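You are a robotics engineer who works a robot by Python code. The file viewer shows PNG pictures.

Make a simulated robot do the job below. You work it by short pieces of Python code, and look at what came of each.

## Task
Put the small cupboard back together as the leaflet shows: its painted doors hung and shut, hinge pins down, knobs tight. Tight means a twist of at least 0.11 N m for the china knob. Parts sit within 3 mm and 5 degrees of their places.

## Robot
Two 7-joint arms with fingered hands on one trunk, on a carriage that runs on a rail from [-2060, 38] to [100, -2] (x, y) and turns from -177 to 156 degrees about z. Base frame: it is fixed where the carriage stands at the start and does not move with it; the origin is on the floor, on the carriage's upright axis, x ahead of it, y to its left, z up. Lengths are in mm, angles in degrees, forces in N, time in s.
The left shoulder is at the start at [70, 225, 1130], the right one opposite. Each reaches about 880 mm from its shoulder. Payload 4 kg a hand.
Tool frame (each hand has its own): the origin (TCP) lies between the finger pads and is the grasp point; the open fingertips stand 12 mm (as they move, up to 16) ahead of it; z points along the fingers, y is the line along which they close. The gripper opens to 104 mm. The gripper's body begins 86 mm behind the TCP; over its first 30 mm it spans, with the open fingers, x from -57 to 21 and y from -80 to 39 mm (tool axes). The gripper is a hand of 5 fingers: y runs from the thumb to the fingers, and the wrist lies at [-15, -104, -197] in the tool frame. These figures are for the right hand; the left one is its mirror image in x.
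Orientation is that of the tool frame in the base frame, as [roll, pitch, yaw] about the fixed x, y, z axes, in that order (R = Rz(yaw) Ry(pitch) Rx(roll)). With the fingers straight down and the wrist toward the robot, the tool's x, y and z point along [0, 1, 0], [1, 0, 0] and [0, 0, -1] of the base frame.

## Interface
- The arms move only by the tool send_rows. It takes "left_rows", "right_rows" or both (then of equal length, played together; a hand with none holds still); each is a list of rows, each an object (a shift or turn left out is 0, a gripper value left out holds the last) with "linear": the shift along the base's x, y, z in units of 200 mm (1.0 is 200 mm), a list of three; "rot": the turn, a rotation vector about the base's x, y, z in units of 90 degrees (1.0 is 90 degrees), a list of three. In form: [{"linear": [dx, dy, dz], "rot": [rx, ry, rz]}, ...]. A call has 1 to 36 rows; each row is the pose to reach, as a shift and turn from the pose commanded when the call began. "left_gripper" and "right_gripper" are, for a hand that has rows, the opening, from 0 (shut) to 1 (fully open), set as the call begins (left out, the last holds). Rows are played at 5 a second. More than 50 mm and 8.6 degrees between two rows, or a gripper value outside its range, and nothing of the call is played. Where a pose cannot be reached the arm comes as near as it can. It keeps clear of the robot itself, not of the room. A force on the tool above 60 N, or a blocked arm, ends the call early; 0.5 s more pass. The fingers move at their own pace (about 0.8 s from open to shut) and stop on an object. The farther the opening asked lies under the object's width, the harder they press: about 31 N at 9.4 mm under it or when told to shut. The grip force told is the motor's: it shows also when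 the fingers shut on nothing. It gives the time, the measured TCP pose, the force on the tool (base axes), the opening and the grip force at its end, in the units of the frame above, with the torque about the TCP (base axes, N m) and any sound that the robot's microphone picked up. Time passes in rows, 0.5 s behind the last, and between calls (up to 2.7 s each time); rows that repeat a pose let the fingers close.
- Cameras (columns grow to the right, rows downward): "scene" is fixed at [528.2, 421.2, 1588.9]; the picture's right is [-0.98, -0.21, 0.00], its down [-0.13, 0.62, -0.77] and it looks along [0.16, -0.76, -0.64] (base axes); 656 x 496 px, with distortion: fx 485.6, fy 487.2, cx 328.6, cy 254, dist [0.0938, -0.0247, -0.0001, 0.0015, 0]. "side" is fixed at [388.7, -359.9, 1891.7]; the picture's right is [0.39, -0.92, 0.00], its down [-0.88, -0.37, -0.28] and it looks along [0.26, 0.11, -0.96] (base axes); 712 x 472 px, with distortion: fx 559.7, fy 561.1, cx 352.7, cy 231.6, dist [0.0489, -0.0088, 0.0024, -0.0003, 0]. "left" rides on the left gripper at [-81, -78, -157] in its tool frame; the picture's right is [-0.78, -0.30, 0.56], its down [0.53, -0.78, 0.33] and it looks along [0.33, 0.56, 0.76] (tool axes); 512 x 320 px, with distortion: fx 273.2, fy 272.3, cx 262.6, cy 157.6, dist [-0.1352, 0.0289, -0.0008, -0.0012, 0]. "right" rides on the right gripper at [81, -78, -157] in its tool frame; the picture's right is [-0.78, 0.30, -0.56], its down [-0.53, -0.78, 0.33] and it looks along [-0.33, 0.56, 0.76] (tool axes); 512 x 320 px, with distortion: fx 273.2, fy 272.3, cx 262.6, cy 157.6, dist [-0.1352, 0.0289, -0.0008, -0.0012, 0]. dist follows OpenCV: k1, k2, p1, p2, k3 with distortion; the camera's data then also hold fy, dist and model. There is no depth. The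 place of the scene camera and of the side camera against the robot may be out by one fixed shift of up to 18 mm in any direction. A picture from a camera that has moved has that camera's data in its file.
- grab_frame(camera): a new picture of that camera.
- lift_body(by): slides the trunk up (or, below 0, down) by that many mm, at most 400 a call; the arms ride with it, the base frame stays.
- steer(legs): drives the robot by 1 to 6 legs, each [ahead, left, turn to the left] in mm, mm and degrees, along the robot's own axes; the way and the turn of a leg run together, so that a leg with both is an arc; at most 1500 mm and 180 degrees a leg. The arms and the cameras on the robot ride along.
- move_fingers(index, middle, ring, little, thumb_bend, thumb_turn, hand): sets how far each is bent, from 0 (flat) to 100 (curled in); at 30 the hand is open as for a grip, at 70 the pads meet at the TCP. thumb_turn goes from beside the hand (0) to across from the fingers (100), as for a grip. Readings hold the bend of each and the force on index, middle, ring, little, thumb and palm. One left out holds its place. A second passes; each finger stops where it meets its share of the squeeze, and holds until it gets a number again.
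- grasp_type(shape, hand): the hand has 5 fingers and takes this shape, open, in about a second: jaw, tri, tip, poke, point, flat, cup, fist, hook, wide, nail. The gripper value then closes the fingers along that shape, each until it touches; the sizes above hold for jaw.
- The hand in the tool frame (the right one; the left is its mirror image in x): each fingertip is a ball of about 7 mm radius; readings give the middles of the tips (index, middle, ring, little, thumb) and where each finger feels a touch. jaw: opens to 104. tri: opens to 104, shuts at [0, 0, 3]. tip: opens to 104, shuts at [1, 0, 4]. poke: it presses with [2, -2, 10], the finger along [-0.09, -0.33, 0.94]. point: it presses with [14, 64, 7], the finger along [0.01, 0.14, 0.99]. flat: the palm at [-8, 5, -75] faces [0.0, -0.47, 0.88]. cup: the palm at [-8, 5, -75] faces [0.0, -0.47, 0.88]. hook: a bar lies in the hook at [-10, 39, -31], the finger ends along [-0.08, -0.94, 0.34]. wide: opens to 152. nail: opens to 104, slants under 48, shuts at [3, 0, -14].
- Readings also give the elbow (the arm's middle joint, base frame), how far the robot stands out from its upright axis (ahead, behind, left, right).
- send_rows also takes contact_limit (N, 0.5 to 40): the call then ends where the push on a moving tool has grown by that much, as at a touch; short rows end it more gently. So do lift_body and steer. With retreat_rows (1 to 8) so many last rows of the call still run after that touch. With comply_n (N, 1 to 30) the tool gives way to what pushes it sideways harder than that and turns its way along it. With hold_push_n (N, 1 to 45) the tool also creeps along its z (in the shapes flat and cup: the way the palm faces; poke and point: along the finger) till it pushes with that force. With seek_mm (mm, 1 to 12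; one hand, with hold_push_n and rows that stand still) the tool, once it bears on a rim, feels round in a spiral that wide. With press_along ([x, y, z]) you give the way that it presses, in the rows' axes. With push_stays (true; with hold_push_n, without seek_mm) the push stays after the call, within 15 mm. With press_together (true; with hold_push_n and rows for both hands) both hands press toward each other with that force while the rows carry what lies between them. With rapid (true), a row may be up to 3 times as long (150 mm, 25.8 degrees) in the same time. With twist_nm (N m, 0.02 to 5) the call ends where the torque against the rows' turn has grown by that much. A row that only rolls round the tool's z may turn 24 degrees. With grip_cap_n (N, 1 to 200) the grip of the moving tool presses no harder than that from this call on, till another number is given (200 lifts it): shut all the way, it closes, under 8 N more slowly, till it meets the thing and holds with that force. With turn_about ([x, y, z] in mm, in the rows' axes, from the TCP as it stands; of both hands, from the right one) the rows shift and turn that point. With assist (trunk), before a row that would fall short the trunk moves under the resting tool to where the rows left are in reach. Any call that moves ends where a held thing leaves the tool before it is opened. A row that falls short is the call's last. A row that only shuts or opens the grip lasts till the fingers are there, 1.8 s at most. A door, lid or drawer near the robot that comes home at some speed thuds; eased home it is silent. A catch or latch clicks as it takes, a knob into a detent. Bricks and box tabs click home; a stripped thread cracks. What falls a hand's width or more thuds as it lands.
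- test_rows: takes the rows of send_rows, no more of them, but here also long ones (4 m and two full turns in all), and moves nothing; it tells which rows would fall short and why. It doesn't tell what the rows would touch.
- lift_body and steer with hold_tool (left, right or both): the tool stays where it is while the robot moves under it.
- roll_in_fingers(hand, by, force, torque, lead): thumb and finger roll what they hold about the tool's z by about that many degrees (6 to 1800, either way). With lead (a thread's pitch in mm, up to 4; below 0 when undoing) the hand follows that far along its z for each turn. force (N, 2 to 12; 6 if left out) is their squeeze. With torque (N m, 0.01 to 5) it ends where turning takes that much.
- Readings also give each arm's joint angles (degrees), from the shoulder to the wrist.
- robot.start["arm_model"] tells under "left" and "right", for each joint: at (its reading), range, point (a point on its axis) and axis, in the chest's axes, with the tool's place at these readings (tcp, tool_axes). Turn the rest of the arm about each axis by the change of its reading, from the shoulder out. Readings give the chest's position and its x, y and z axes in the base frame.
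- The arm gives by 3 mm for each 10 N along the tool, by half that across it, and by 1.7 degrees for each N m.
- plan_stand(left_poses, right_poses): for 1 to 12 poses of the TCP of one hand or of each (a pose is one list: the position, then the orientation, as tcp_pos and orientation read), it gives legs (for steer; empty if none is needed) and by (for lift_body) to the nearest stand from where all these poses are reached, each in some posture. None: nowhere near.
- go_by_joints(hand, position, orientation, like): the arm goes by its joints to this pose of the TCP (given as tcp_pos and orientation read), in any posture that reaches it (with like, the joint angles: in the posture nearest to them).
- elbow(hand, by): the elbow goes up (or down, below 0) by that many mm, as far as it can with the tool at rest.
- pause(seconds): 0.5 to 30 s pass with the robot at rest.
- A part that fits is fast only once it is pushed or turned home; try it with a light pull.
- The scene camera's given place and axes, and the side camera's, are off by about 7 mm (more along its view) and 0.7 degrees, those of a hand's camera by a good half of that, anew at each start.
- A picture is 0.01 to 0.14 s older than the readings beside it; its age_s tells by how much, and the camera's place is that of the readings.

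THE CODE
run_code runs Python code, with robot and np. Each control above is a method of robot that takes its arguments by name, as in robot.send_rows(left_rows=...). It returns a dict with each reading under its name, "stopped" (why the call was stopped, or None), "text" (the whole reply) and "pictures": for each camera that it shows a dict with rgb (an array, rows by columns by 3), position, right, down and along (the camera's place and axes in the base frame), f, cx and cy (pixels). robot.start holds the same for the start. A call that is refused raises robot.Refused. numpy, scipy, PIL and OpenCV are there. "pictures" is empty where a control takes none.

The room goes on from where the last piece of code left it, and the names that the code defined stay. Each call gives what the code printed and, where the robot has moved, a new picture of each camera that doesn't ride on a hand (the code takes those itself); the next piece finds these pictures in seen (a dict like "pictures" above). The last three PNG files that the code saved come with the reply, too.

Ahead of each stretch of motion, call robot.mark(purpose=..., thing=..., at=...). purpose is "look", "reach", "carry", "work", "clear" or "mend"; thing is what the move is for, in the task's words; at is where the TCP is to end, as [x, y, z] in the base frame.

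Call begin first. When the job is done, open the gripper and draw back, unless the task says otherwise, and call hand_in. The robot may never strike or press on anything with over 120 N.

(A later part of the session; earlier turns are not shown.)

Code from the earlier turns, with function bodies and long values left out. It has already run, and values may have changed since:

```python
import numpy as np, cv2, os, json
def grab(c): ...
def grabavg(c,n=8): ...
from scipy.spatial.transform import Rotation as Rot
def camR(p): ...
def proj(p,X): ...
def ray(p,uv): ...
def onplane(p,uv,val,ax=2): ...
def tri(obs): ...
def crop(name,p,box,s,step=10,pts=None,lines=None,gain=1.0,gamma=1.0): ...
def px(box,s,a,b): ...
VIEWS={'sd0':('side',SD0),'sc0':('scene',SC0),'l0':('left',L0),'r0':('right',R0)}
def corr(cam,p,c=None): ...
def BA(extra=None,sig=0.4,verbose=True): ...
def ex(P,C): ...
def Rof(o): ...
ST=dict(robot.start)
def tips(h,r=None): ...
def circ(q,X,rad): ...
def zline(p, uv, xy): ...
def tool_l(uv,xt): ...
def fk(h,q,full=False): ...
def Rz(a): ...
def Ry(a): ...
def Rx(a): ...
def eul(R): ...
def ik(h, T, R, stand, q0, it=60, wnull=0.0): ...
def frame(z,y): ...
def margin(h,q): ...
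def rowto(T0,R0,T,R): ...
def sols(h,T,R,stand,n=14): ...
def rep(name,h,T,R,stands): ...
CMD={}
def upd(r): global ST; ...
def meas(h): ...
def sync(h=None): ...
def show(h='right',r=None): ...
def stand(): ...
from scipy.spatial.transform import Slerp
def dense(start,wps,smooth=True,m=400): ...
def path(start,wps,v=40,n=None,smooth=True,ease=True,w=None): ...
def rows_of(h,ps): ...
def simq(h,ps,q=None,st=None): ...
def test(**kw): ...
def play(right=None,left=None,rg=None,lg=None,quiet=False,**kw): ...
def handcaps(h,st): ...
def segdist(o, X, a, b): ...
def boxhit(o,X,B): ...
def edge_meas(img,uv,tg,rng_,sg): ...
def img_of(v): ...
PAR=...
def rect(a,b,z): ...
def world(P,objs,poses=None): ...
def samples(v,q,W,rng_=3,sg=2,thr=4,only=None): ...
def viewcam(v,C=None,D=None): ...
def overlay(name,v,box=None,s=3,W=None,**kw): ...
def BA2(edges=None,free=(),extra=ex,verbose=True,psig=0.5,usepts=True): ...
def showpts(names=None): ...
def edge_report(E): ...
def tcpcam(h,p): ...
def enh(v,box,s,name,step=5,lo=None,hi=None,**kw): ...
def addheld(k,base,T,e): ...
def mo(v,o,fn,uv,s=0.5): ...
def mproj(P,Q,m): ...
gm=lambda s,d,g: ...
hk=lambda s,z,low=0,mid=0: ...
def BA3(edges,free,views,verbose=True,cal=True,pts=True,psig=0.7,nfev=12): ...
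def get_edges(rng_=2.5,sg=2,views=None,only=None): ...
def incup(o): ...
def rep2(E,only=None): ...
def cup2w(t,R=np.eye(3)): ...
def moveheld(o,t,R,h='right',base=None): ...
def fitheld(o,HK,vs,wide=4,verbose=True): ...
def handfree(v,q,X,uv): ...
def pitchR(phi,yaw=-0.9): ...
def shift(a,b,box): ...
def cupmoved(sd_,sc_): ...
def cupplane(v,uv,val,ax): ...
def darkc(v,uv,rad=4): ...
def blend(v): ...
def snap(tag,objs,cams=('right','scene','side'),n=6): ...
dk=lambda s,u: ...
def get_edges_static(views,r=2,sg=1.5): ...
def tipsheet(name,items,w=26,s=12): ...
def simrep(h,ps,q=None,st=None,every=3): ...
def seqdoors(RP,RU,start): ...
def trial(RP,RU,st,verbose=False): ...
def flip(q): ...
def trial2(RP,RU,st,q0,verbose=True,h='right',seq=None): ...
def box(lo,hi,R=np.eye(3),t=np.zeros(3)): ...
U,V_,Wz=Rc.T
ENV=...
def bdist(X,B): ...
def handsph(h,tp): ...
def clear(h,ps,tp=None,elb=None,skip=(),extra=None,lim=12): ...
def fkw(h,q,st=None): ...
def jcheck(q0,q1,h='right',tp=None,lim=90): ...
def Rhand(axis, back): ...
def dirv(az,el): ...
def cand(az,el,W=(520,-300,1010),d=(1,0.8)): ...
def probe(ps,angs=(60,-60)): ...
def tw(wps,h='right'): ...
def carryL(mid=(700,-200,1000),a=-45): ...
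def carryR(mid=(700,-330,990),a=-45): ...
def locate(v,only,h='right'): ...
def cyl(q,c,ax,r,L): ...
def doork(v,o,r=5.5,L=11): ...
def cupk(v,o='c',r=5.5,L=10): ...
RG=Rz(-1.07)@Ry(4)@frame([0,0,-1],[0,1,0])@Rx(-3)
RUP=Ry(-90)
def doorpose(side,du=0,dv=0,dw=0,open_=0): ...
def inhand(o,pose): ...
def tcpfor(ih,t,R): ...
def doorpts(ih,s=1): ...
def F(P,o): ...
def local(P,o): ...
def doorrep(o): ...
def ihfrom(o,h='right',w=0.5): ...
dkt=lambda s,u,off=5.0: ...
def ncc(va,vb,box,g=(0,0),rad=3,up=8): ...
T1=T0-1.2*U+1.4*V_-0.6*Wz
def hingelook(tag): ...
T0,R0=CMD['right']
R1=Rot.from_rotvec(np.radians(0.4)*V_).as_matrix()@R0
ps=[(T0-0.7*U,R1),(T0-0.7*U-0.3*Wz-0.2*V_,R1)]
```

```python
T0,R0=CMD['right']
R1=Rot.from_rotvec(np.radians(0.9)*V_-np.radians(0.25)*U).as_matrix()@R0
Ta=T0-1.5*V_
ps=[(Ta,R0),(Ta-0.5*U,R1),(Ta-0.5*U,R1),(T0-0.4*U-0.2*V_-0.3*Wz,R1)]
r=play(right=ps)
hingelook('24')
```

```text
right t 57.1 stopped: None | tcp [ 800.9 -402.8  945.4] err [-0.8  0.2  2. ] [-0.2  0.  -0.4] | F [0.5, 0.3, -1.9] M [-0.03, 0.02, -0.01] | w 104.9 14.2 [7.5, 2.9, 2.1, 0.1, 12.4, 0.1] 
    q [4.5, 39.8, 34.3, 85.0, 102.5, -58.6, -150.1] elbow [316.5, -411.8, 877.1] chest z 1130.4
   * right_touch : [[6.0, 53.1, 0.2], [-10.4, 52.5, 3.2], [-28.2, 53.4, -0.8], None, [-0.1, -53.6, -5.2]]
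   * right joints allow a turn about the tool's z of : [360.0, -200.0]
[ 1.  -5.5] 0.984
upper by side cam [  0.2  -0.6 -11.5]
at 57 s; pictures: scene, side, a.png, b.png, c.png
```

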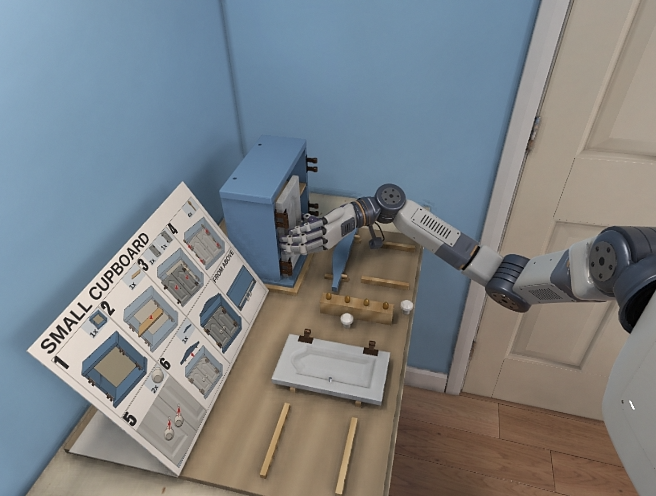

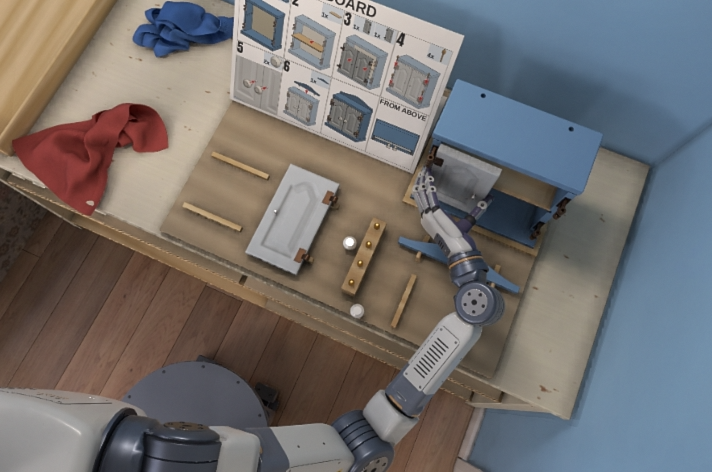

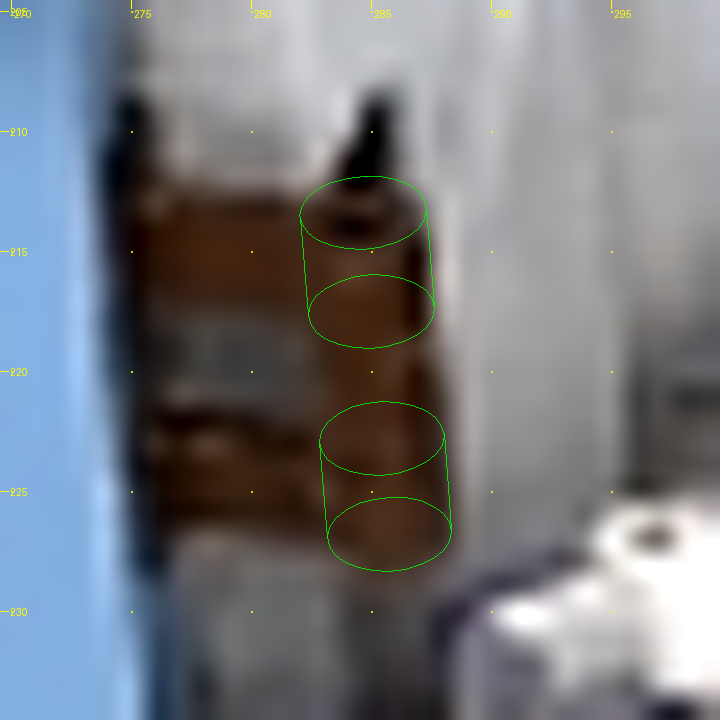

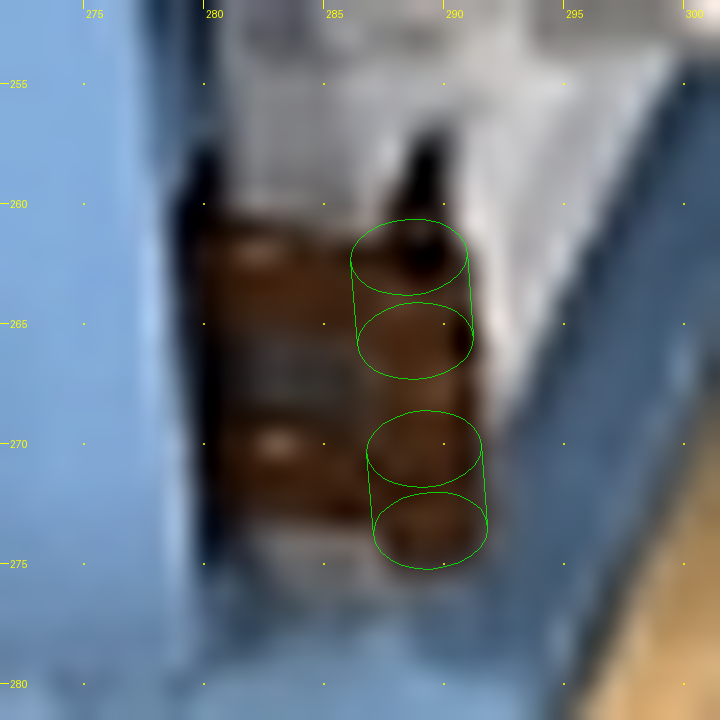

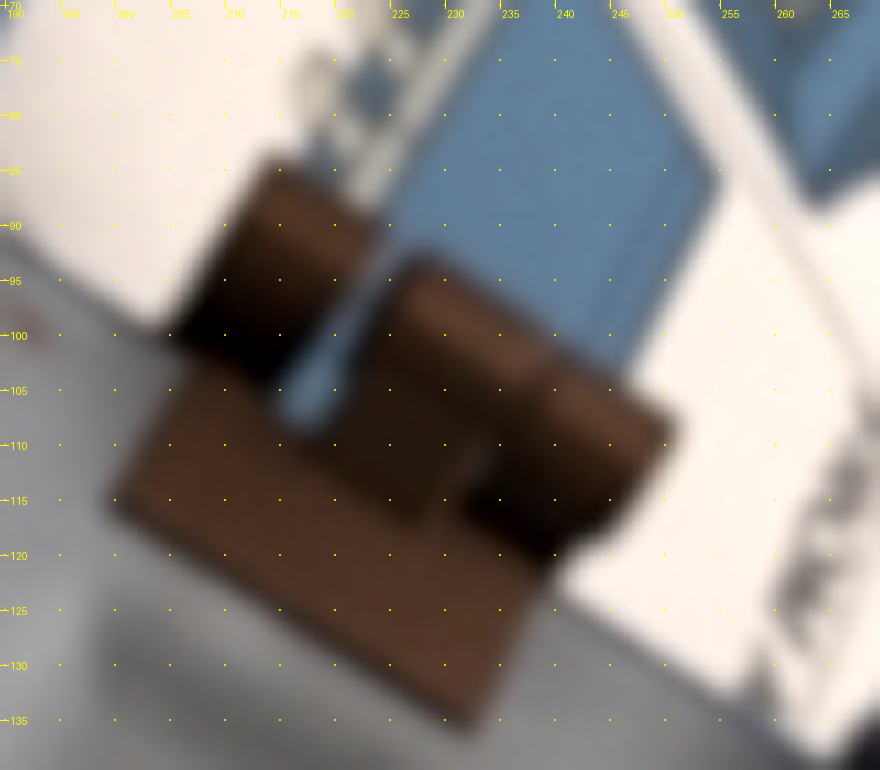

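```python
T0,R0=CMD['right']
robot.mark(purpose='clear',thing='left door',at=[float(x) for x in T0-60*U])
r=play(right=[(T0-0.3*Wz,R0),(T0-0.4*Wz,R0)],rg=0.8)
print(ST['right_fingertips'])
hingelook('25')
```

```text
right t 58.8 stopped: None | tcp [ 801.5 -402.1  943.8] err [-0.2  0.9  0.8] [-0.1  0.  -0.3] | F [-0.5, -0.3, -0.1] M [-0.01, 0.0, -0.03] | w 120.3 0.1 [0.0, 0.0, 0.0, 0.0, 0.0, 0.1] 
    q [4.5, 39.7, 34.2, 85.0, 102.5, -58.5, -150.2] elbow [314.5, -413.4, 878.3] chest z 1130.4
   * right joints allow a turn about the tool's z of : [360.0, -200.0]
[[5.8, 68.2, -2.1], [-11.3, 68.6, -1.0], [-27.8, 68.0, -4.9], [-42.7, 65.2, -24.6], [-0.2, -67.8, -3.4]]
[ 0.25  -4.625] 0.993
upper by side cam [ -1.8  -0.1 -11.5]
at 59 s; pictures: scene, side, a.png, b.png, c.png
```

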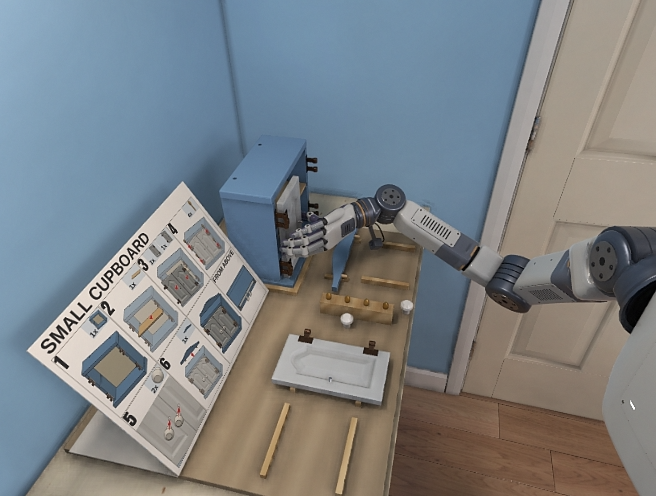

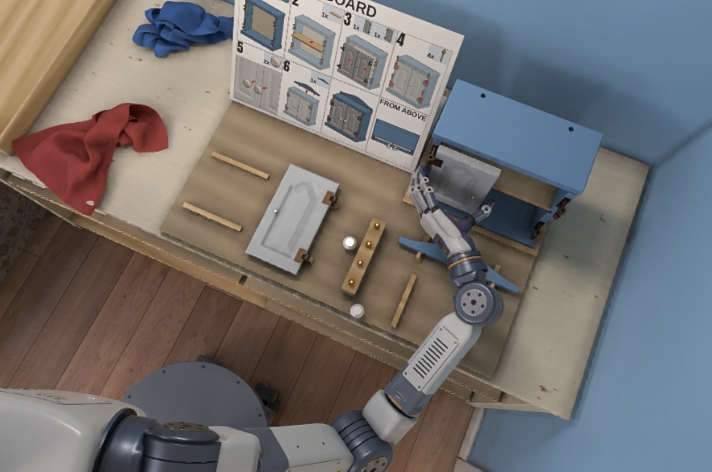

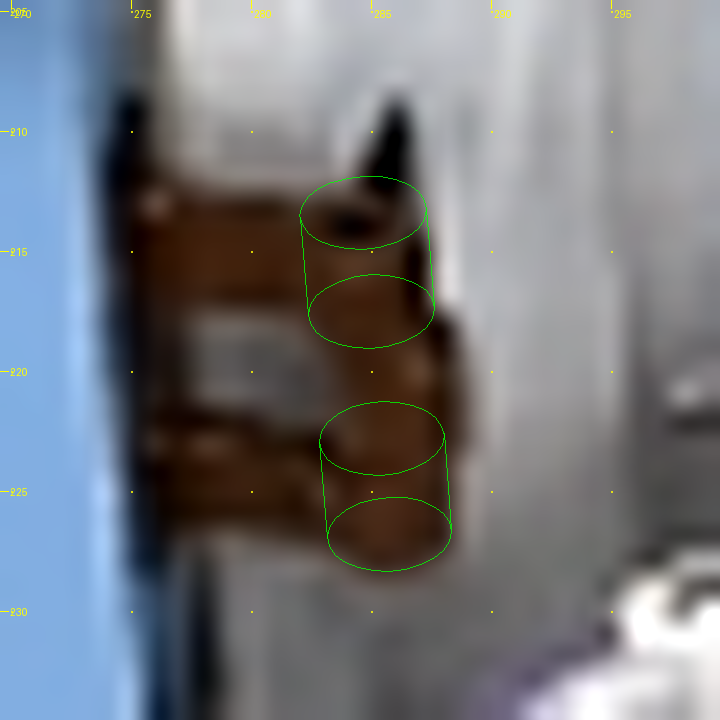

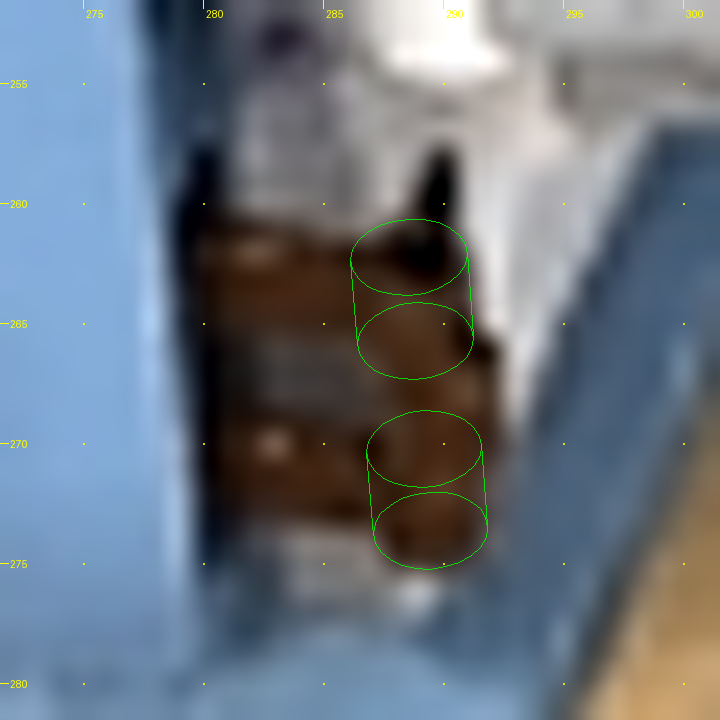

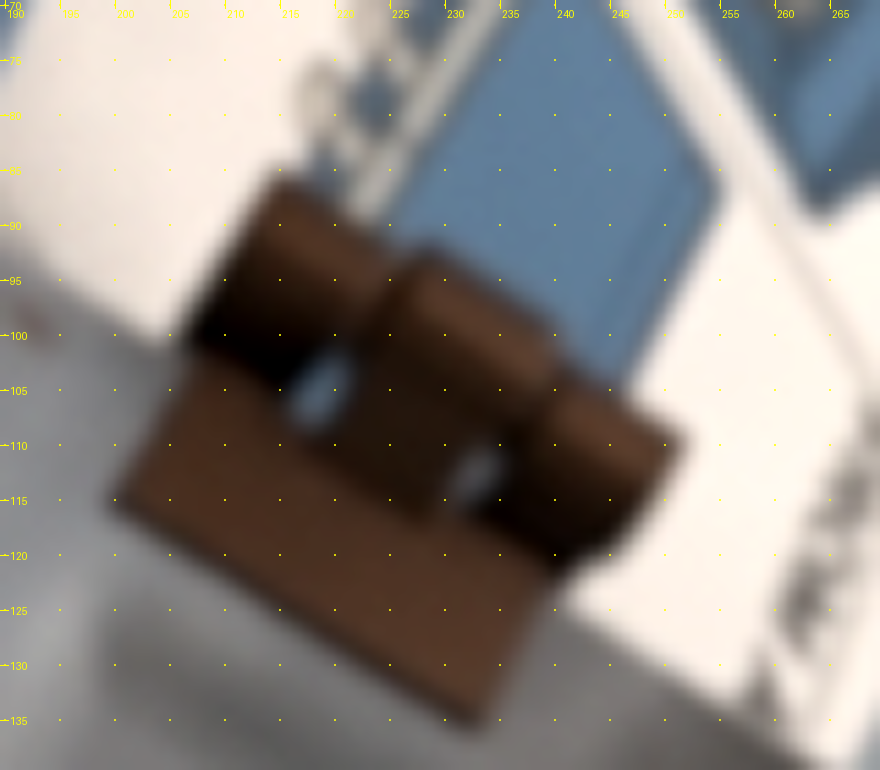

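```python
for k,B in ENV.items(): print(k,[np.round(b,1) if np.ndim(b)<2 else '' for b in B])
Rr_,tr_=F(PAR,'r'); print(tr_,eul(Rr_))
Rl_,tl_=F(PAR,'l'); print(tl_)
print(RG, CMD['right'])
```

```text
table ['', array([782.5,  24. , 761. ]), array([272.5, 776. ,  61. ])]
board ['', array([ 779.5, -248.5,  829. ]), array([260.5, 348.5,   7. ])]
wallR ['', array([ 350., -829., 1250.]), array([ 850.,   71., 1250.])]
wallB ['', array([1130.,    0., 1250.]), array([  70.,  900., 1250.])]
cup ['', array([ 865.5, -457.7,  966.7]), array([ 54.5, 126. , 111.2])]
ledge ['', array([ 790. , -456.3,  845.5]), array([ 21., 140.,  10.])]
leaflet ['', array([911.2, -94.6, 971.2]), array([149.2, 220. ,   3.5])]
block ['', array([ 633. , -291.5,  852.8]), array([76. , 14.5, 17.8])]
pins ['', array([ 633.5, -291. ,  878. ]), array([66.5,  7. ,  8. ])]
crest ['', array([ 710.5, -460. ,  848. ]), array([ 24.5, 120. ,  13. ])]
bat1 ['', array([ 585. , -391. ,  843.5]), array([55. ,  7. ,  8.5])]
bat2 ['', array([ 585. , -534. ,  843.5]), array([55. ,  7. ,  8.5])]
k1 ['', array([ 647. , -254. ,  849.5]), array([13. , 13. , 14.5])]
k2 ['', array([ 532. , -319. ,  849.5]), array([13. , 13. , 14.5])]
doorR ['', array([ 651.5, -140. ,  855. ]), array([100.5,  60. ,  20. ])]
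tray ['', array([740., 600., 861.]), array([260., 200.,  39.])]
h1hz1 ['', array([ 799.3, -341.8, 1020.7]), array([13.8,  6. , 16.5])]
h1hz2 ['', array([ 799.3, -341.8,  892.8]), array([13.8,  6. , 16.5])]
h-1hz1 ['', array([ 795.2, -571. , 1020.7]), array([13.8,  6. , 16.5])]
h-1hz2 ['', array([ 795.2, -571. ,  892.8]), array([13.8,  6. , 16.5])]
dow1 ['', array([ 701.5, -384. ,  847.5]), array([33.5,  6. , 12.5])]
dow2 ['', array([ 701.5, -534.5,  847.5]), array([33.5,  6.5, 12.5])]
[ 651.11777099 -134.15886436  860.43965775] [ 0.          0.         -1.02864496]
[653.76101888   9.71931193 860.43965775]
[[-0.9973901   0.02229848 -0.06867141]
 [ 0.01862845  0.99838723  0.05362767]
 [ 0.06975647  0.05220847 -0.99619692]] (array([ 801.72921535, -402.95880012,  943.        ]), array([[-0.08091014, -0.01413679,  0.99662114],
       [-0.00376086,  0.99989662,  0.01387793],
       [-0.9967143 , -0.00262529, -0.08095495]]))
at 59 s; pictures: none, as the robot has not moved
```

```python
Rc,tc=F(PAR,'c')
ENV['doorL']=box((-14.8,0.6,0),(-2.7,108.7,201),Rc,tc)
ENV['studL']=box((-25,17,93),(-14,22,99),Rc,tc)
T0,R0=CMD['right']
RGr=Rz(0.04)@RG
TGr=tr_+Rr_@np.array([-11,0,0]); TGr[2]=855.0
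def mixR(Ra,Rb,f): return Slerp([0,1],Rot.from_matrix([Ra,Rb]))(f).as_matrix()
wps=[(T0-28*U+3*Wz,R0),(T0-70*U+30*Wz+10*V_,mixR(R0,RGr,0.1)),(np.array([690,-310,1000.]),mixR(R0,RGr,0.5)),(np.array([650,-175,960.]),mixR(R0,RGr,0.92)),(TGr+[0,0,32],RGr)]
ps=path((T0,R0),wps,v=42,w=7.5)
print(len(ps)); test(right=ps)
print(clear('right',ps,lim=25))
print([p[0].round(0) for p in ps])
```

```text
16
every row is in reach
right fingertips at the last pose, as now bent (base frame): [[635.0, -66.0, 894.0], [652.0, -66.0, 892.0], [669.0, -66.0, 895.0], [685.0, -70.0, 914.0], [638.0, -202.0, 889.0]]
{'board': (13.5, 'cam', 0), 'cup': (24.4, 'th', 0), 'bat2': (19.4, 'cam', 0), 'h1hz1': (23.0, 'lit', 0), 'h1hz2': (23.5, 'idx', 0), 'doorL': (15.2, 'mid', 0), 'doorR': (5.0, 'th', 15)}
[array([ 782., -403.,  945.]), array([ 750., -399.,  959.]), array([ 727., -388.,  976.]), array([ 716., -375.,  985.]), array([ 708., -359.,  992.]), array([ 701., -342.,  997.]), array([ 695., -323.,  999.]), array([ 687., -303., 1000.]), array([ 679., -278.,  997.]), array([ 671., -251.,  991.]), array([ 663., -223.,  982.]), array([ 655., -196.,  971.]), array([ 649., -171.,  957.]), array([ 644., -150.,  924.]), array([ 641., -139.,  898.]), array([ 640., -134.,  887.])]
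at 59 s; pictures: scene, side
```

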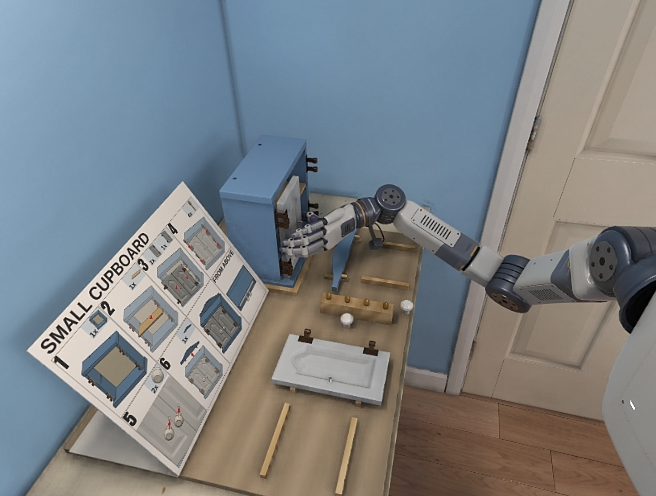

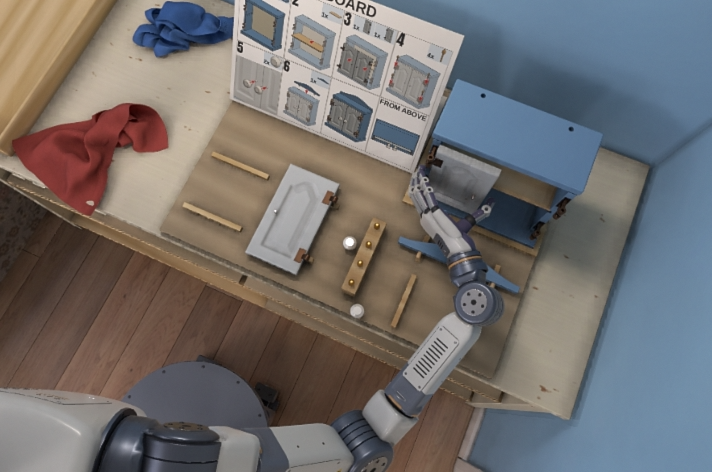

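```python
ps=[(T0-6*U+0.7*Wz,R0)]+ps
robot.mark(purpose='reach',thing='right door',at=[float(x) for x in TGr])
r=play(right=ps,rg=0.82)
vs=snap('26','cr')
Tl,Rl=locate('r26','r')
print(TGr+[0,0,32])
overlay('a.png','r26',s=2)
d,_=ncc('sd25','sd26',(436,156,446,168),(0,0)); print('left door shift',d,_, cupmoved(VIEWS['sd26'][1]['rgb'],VIEWS['sc26'][1]['rgb']))
enh('sc26',(260,165,335,290),7,'b.png'); enh('sd26',(400,125,520,230),8,'c.png')
```

```text
right t 63.2 stopped: None | tcp [ 638.8 -134.6  888.7] err [-1.3 -0.6  1.7] [0.  0.2 0.2] | F [0.2, 0.6, -0.2] M [-0.01, -0.02, -0.01] | w 124.4 0.0 [0.0, 0.1, 0.0, 0.0, 0.0, 0.1] 
    q [-53.3, 121.7, 31.1, 101.8, 150.6, -42.6, -72.5] elbow [447.6, -435.4, 1225.5] chest z 1130.0
   * right joints allow a turn about the tool's z of : [50.0, -90.0]
located [ 638.   -134.19  888.76] cmd [ 640.12 -133.96  887.  ] read [638.8, -134.6, 888.7] rot vs cmd [-0.05  0.12  0.28] VD [-0.9  -0.43 -0.53  0.01  0.05  0.04]
[ 640.1195437  -133.96138932  887.        ]
left door shift [ 0.125 -0.125] 0.996 [(array([ 0.16, -0.36], dtype=float32), 0.963), (array([ 0.12, -0.31], dtype=float32), 0.961), (array([-0.77,  0.06], dtype=float32), 0.879)]
at 63 s; pictures: scene, side, a.png, b.png, c.png
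```

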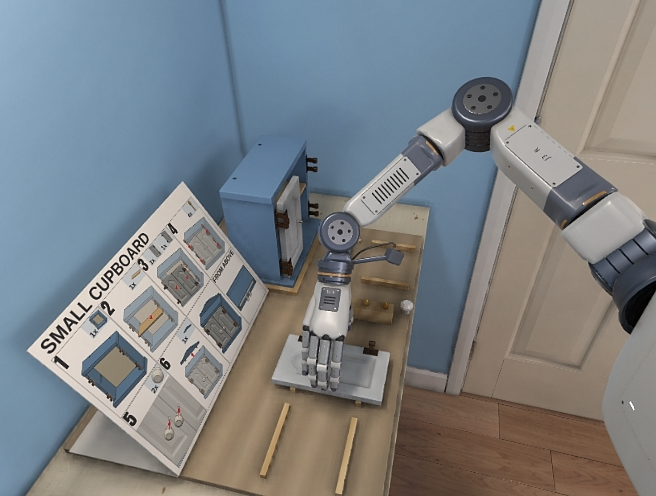

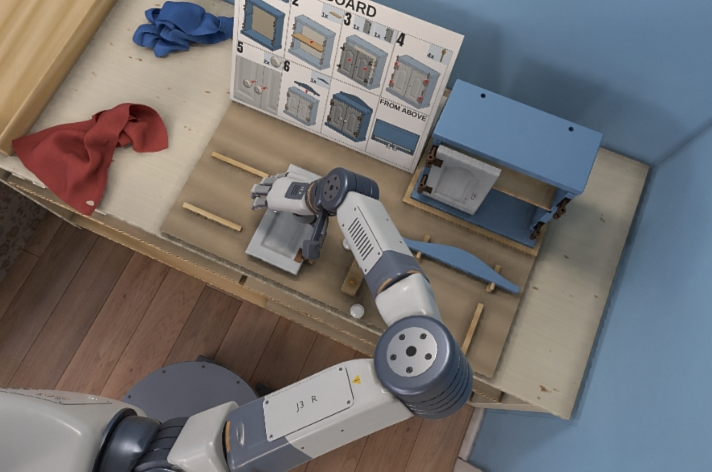

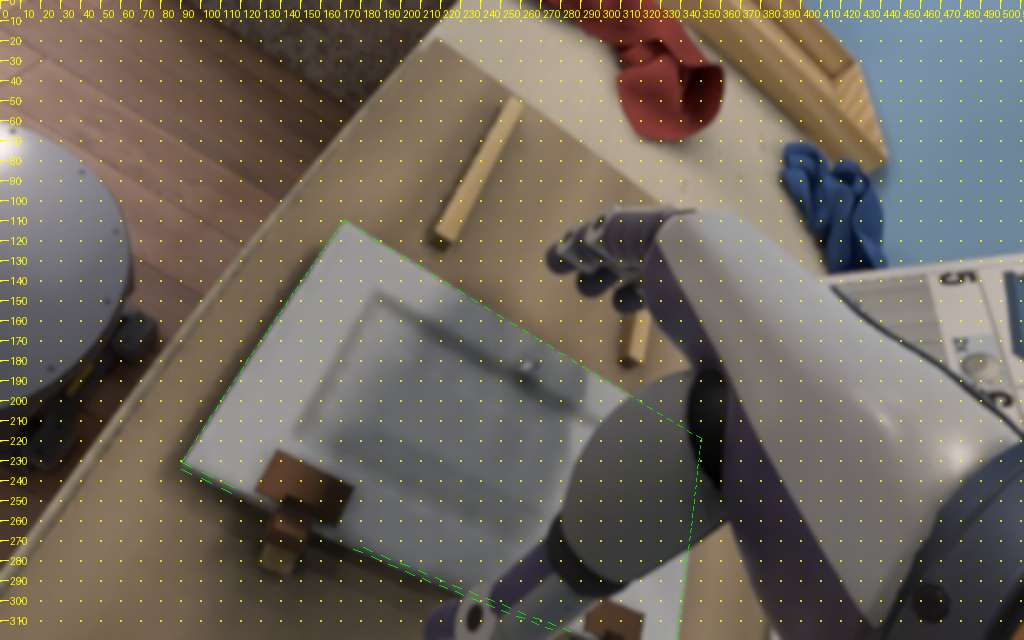

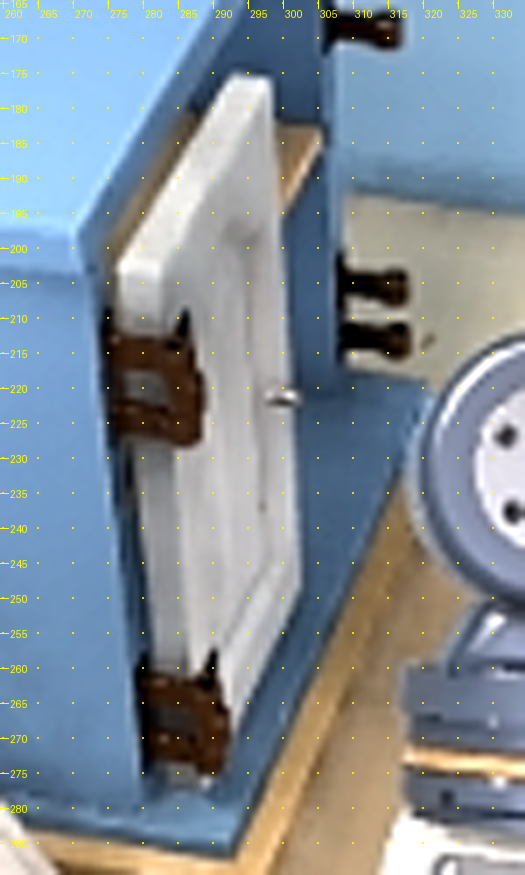

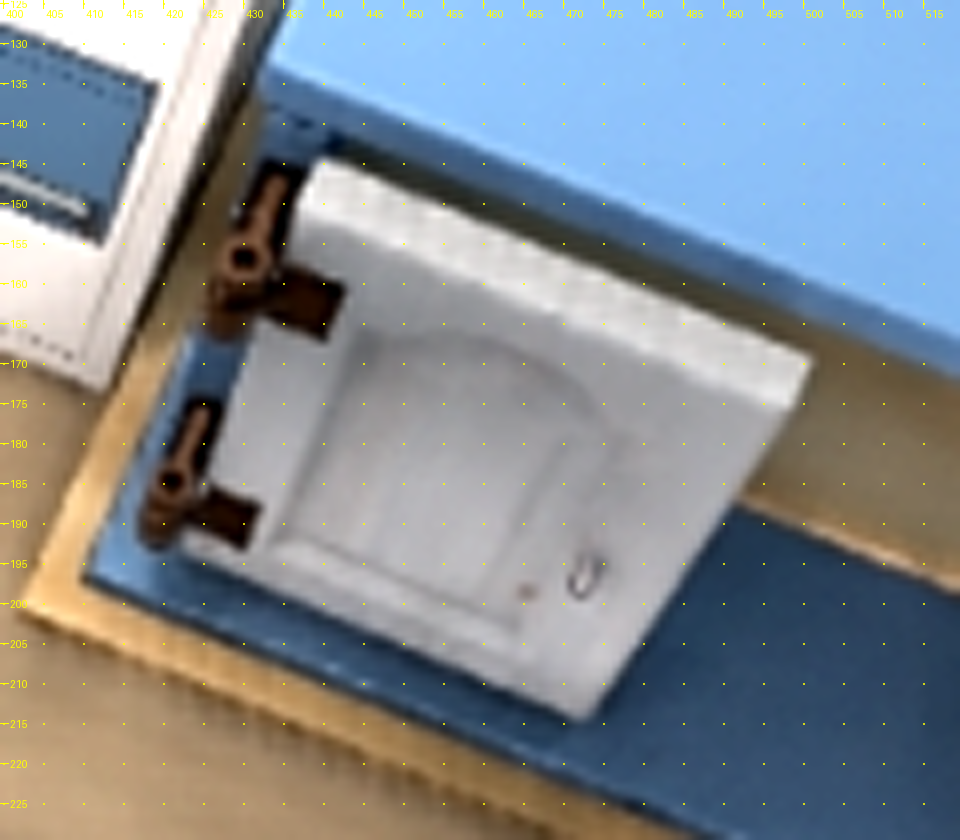

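```python
T1=TGr+[0.8,0,-0.6]
ps=path(CMD['right'],[(T1,RGr)],n=4)
# is the carry reachable from this posture?
IHr0=inhand('r',(TGr,RGr))
Tf,Rf=tcpfor(IHr0,*doorpose('r',0,0,0,12)); print(Tf,eul(Rf))
print(tw([(T1,RGr),(T1+[0,0,60],RGr),((650,-280,1010),mixR(RGr,Rf,0.4)),((700,-450,1000),mixR(RGr,Rf,0.9)),(Tf-[40,0,-10],Rf),(Tf,Rf)]))
r=play(right=ps)
vs=snap('27','cr',cams=('right',))
Tl,Rl=locate('r27','r'); print(TGr); print(tips('right').round(1))
overlay('a.png','r27',s=2)
```

```text
[ 789.73814477 -509.38641484  945.46217756] [ 176.9805747    85.99999977 -169.05224904]
every row is in reach
right t 64.3 stopped: None | tcp [ 641.2 -133.9  855.7] err [0.3 0.1 1.3] [0.  0.1 0.1] | F [0.2, 0.2, 0.9] M [0.03, -0.02, 0.0] | w 124.4 0.1 [0.0, 0.0, 0.1, 0.0, 0.1, 0.0] 
    q [-59.3, 122.1, 32.9, 100.2, 151.0, -40.1, -75.5] elbow [462.6, -434.7, 1210.9] chest z 1130.0
   * right joints allow a turn about the tool's z of : [50.0, -70.0]
located [ 640.27 -133.88  856.89] cmd [ 640.92 -133.96  854.4 ] read [641.2, -133.9, 855.7] rot vs cmd [-0.    0.09  0.28] VD [-0.36  0.01 -0.93 -0.11  0.04  0.07]
[ 640.1195437  -133.96138932  855.        ]
[[ 636.2  -65.1  862.8]
 [ 653.9  -63.5  860. ]
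 [ 670.1  -64.8  863.3]
 [ 686.8  -70.3  881.1]
 [ 639.8 -204.2  856.3]]
at 64 s; pictures: scene, side, a.png
```

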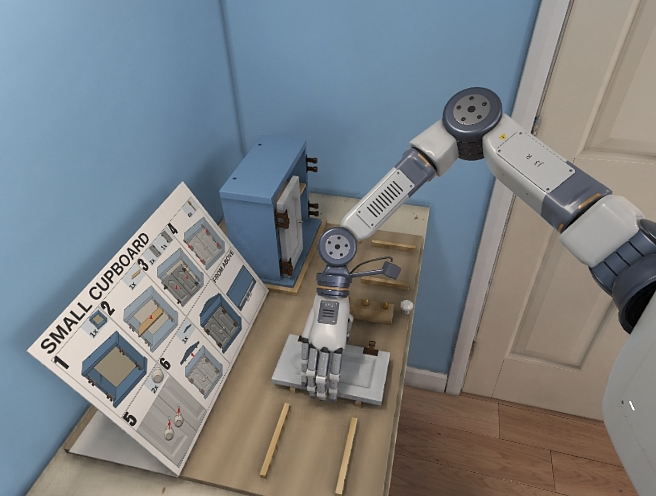

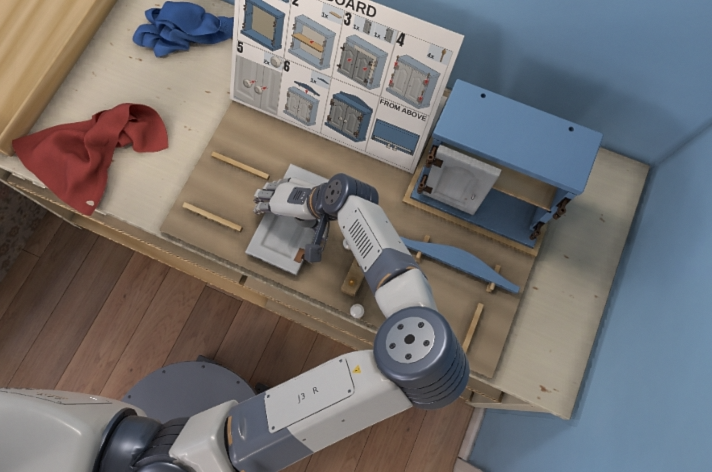

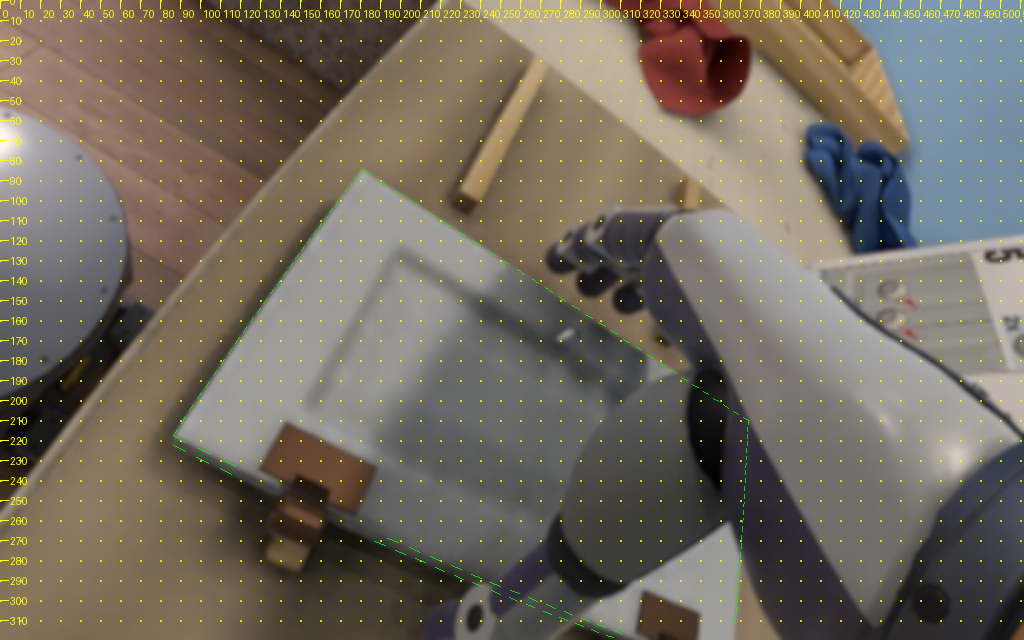

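```python
T1=CMD['right'][0]+[0,0,-1.3]
r=play(right=[(T1,RGr)]*5,rg=0.6,grip_cap_n=14)
print(tips('right').round(1)); print(ST['right_fingertips'])
vs=snap('28','cM')
HKM=addheld('M','r',tr_,[0,0,0]) if False else None
```

```text
right t 65.4 stopped: None | tcp [ 640.1 -134.4  855.3] err [-0.8 -0.4  2.2] [0.1 0.1 0.3] | F [0.0, -2.0, 2.8] M [0.02, 0.02, 0.03] | w 99.2 13.9 [8.7, 2.5, 2.3, 0.1, 15.5, 0.1] 
    q [-59.5, 122.0, 33.1, 100.2, 151.0, -40.0, -75.7] elbow [460.5, -431.3, 1210.1] chest z 1130.0
   * left_mean force : [-0.14, 0.0, 0.04]
   * right_mean force : [0.21, -0.44, 1.99]
   * right_touch : [[5.8, 53.6, -2.0], [-11.2, 54.5, 3.5], [-28.8, 53.8, -2.3], None, [0.5, -54.0, -7.7]]
   * right joints allow a turn about the tool's z of : [50.0, -60.0]
[[ 635.   -74.6  856.8]
 [ 651.4  -75.3  855. ]
 [ 669.   -76.2  856.8]
 [ 685.2  -81.8  873.2]
 [ 638.5 -194.9  850.5]]
[[5.9, 59.7, 2.2], [-10.6, 59.2, 2.7], [-28.0, 58.7, -0.3], [-43.1, 54.2, -18.1], [0.5, -60.7, 1.6]]
at 65 s; pictures: scene, side
```

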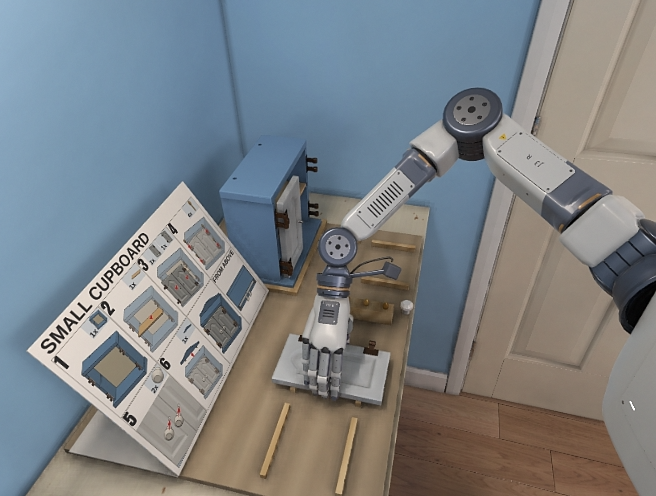

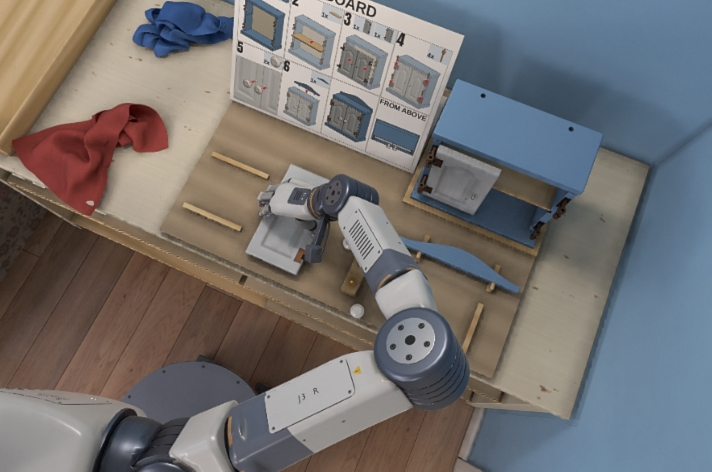

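```python
RGr2=RGr@Rx(2.6); print(RGr2[2])
T2=CMD['right'][0]+[0,0,2.4]
robot.mark(purpose='mend',thing='right door',at=[float(x) for x in T2])
r=play(right=[CMD['right'],CMD['right'],(T2,RGr2)],rg=0.745)
print(tips('right').round(1))
r=play(right=[(T2,RGr2)]*4,rg=0.6,grip_cap_n=14)
print(tips('right').round(1)); print(ST['right_fingertips'])
vs=snap('29','cM')
HKM=addheld('M','r',tr_,eul(Rr_@RUP.T))
E=get_edges(4,3,vs,only='M'); BA3(E,HKM,vs,cal=False,pts=False,verbose=False)
E=get_edges(2,1.5,vs,only='M'); BA3(E,HKM,vs,cal=False,pts=False); Rm,tm=F(PAR,'M'); print(tm,eul(Rm)); rep2(E,'M')
overlay('a.png','r29',s=2)
```

```text
[ 0.06975647  0.00696425 -0.99753974]
right t 67.2 stopped: None | tcp [ 640.7 -134.2  856.9] err [-0.2 -0.2  1.4] [-0.2  0.1  0. ] | F [0.2, 0.2, -1.1] M [-0.02, 0.03, 0.01] | w 114.7 0.1 [0.0, 0.0, 0.0, 0.1, 0.0, 0.0] 
    q [-56.8, 125.1, 29.6, 100.8, 151.1, -38.8, -73.9] elbow [466.0, -419.3, 1224.8] chest z 1130.0
   * right joints allow a turn about the tool's z of : [50.0, -60.0]
[[ 637.   -71.9  857.5]
 [ 653.1  -70.9  855.2]
 [ 670.2  -70.4  857.1]
 [ 686.1  -75.3  874.7]
 [ 639.4 -197.9  858.1]]
right t 68.5 stopped: None | tcp [ 640.8 -134.9  857.6] err [-0.1 -0.9  2.1] [-0.4  0.   0.2] | F [-0.2, -1.5, 1.7] M [-0.21, 0.05, 0.02] | w 100.7 13.9 [6.7, 2.5, 3.3, 0.1, 14.5, 0.1] 
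    q [-56.6, 125.3, 29.5, 100.7, 151.0, -39.0, -73.7] elbow [464.8, -419.0, 1228.9] chest z 1130.1
   * left_mean force : [-0.03, -0.15, -0.24]
   * right_mean force : [0.05, -0.75, 0.72]
   * right_touch : [[5.8, 55.4, -3.5], [-10.4, 55.1, 1.5], [-27.7, 54.7, 0.4], None, [-0.3, -53.6, -3.2]]
   * right joints allow a turn about the tool's z of : [50.0, -60.0]
[[ 635.5  -74.6  856.5]
 [ 652.7  -74.6  855.1]
 [ 669.5  -75.6  855.6]
 [ 685.1  -79.9  872.7]
 [ 640.1 -193.2  856.3]]
[[6.2, 60.2, 1.5], [-11.1, 60.5, 1.7], [-27.8, 59.7, 0.1], [-42.3, 55.7, -18.1], [-0.3, -58.3, 1.3]]
solution.py:74: UserWarning: Gimbal lock detected. Setting third angle to zero since it is not possible to uniquely determine all angles.
r29 [-0.43 -0.66  0.31 -0.03  0.04 -0.01]
M_x=650.77(0.18) M_y=-133.34(0.20) M_z=860.33(0.33) M_r=1.05(3.54) M_p=90.08(0.14) M_w=-0.71(3.54)
pts>0.8px []
[ 650.76849317 -133.3400273   860.32520983] [-0.00146173  0.08003683 -1.75280557]
r29 [('M0', 10, -0.03, 0.23), ('M1', 19, -0.1, 0.88), ('M2', 46, 0.01, 0.08), ('M3', 18, -0.01, 0.11)]
sc29 [('M0', 14, -0.08, 0.06), ('M1', 9, -0.06, 0.12), ('M2', 14, -0.13, 0.13), ('M3', 18, -0.05, 0.08), ('M7', 18, -0.07, 0.41)]
sd29 [('M0', 6, -0.06, 0.06), ('M1', 3, -0.05, 0.12), ('M2', 14, 0.01, 0.15), ('M3', 11, 0.06, 0.06)]
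at 69 s; pictures: scene, side, a.png
```

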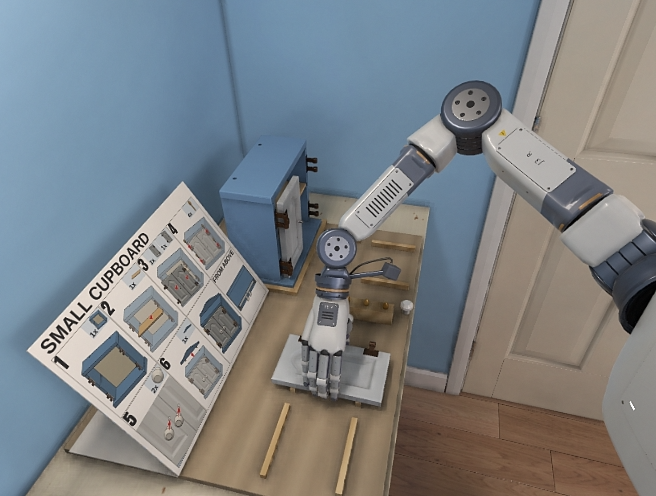

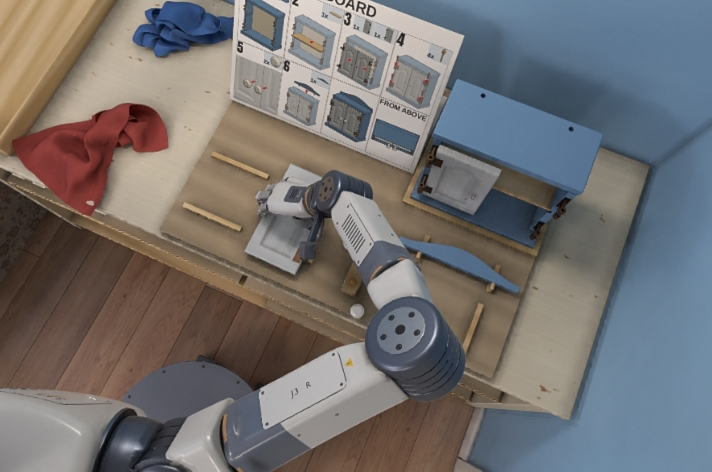

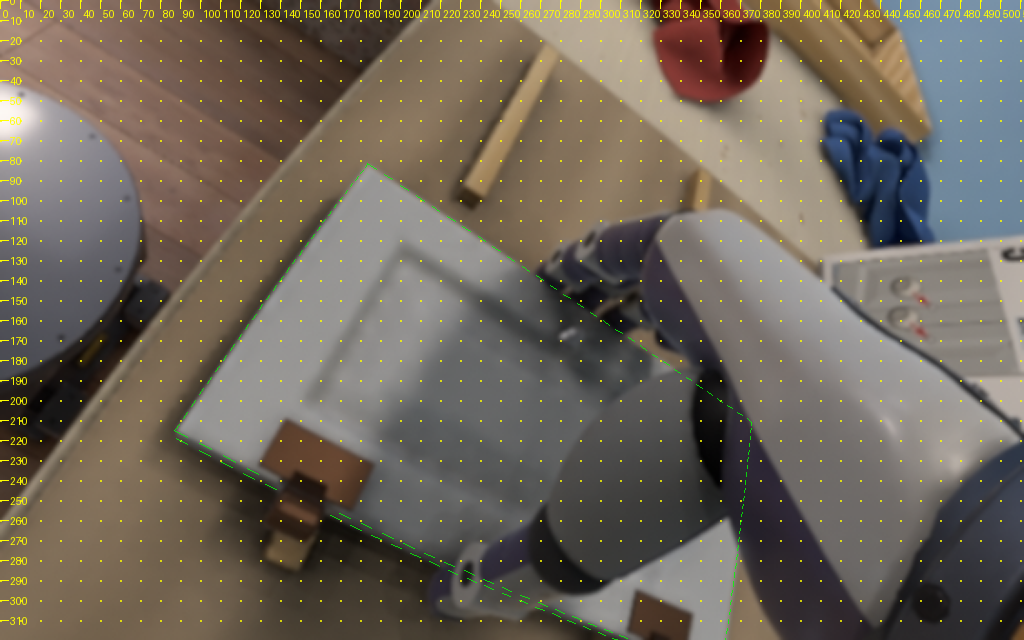

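```python
Tm,Rm_=meas('right')
IH=inhand('M',(Tm,Rm_)); print(IH)
T0,R0=CMD['right']
Tp,Rp=tcpfor(IH,*doorpose('r',-13.5,2.0,3.5,12))
Tq,Rq=tcpfor(IH,*doorpose('r',-45,3,12,12))
Tf,Rf=tcpfor(IH,*doorpose('r',0,0,0,12))
ENV.pop('doorR',None)
wps=[(T0+[0,0,35],R0),(T0+[0,-25,100],mixR(R0,Rp,0.12)),(np.array([660,-320,1025.]),mixR(R0,Rp,0.55)),(np.array([705,-480,990.]),mixR(R0,Rp,0.93)),(Tq,Rq),(Tp,Rp)]
ps=path((T0,R0),wps,v=38,w=6.5)
ps=[(T0+[0,0,6],R0)]+ps
print(len(ps)); test(right=ps)
print(clear('right',ps[1:],extra=doorpts(IH,-1),lim=25))
print(clear('right',[(Tf,Rf)],lim=15))
print([p[0].round(0) for p in ps])
```

```text
(array([-9.7284393 ,  1.71635853, -3.41214326]), array([[-0.99755002, -0.0148492 ,  0.06836268],
       [-0.0148837 ,  0.99988923,  0.00000472],
       [-0.06835518, -0.00101278, -0.99766054]]))
20
every row is in reach
right fingertips at the last pose, as now bent (base frame): [[762.0, -450.0, 944.0], [765.0, -449.0, 961.0], [764.0, -449.0, 978.0], [747.0, -456.0, 995.0], [785.0, -567.0, 952.0]]
{'ledge': (4.5, 'held', 18), 'crest': (8.9, 'held', 16), 'h-1hz1': (3.6, 'held', 18), 'h-1hz2': (3.6, 'held', 18), 'dow2': (11.6, 'held', 16), 'board': (24.0, 'held', 18), 'cup': (15.7, 'th', 18), 'doorL': (23.8, 'held', 18), 'studL': (17.4, 'mid', 18)}
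{'cup': (2.2, 'th', 0), 'doorL': (11.0, 'mid', 0), 'studL': (8.0, 'mid', 0)}
[array([ 641., -134.,  862.]), array([ 641., -134.,  874.]), array([ 641., -136.,  906.]), array([ 641., -148.,  939.]), array([ 641., -166.,  963.]), array([ 642., -186.,  980.]), array([ 645., -211.,  995.]), array([ 648., -238., 1007.]), array([ 652., -266., 1017.]), array([ 656., -295., 1023.]), array([ 660., -323., 1025.]), array([ 665., -352., 1023.]), array([ 671., -383., 1019.]), array([ 679., -414., 1013.]), array([ 688., -443., 1004.]), array([ 699., -469.,  995.]), array([ 715., -492.,  981.]), array([ 740., -507.,  960.]), array([ 763., -509.,  952.]), array([ 774., -509.,  950.])]
at 69 s; pictures: scene, side
```

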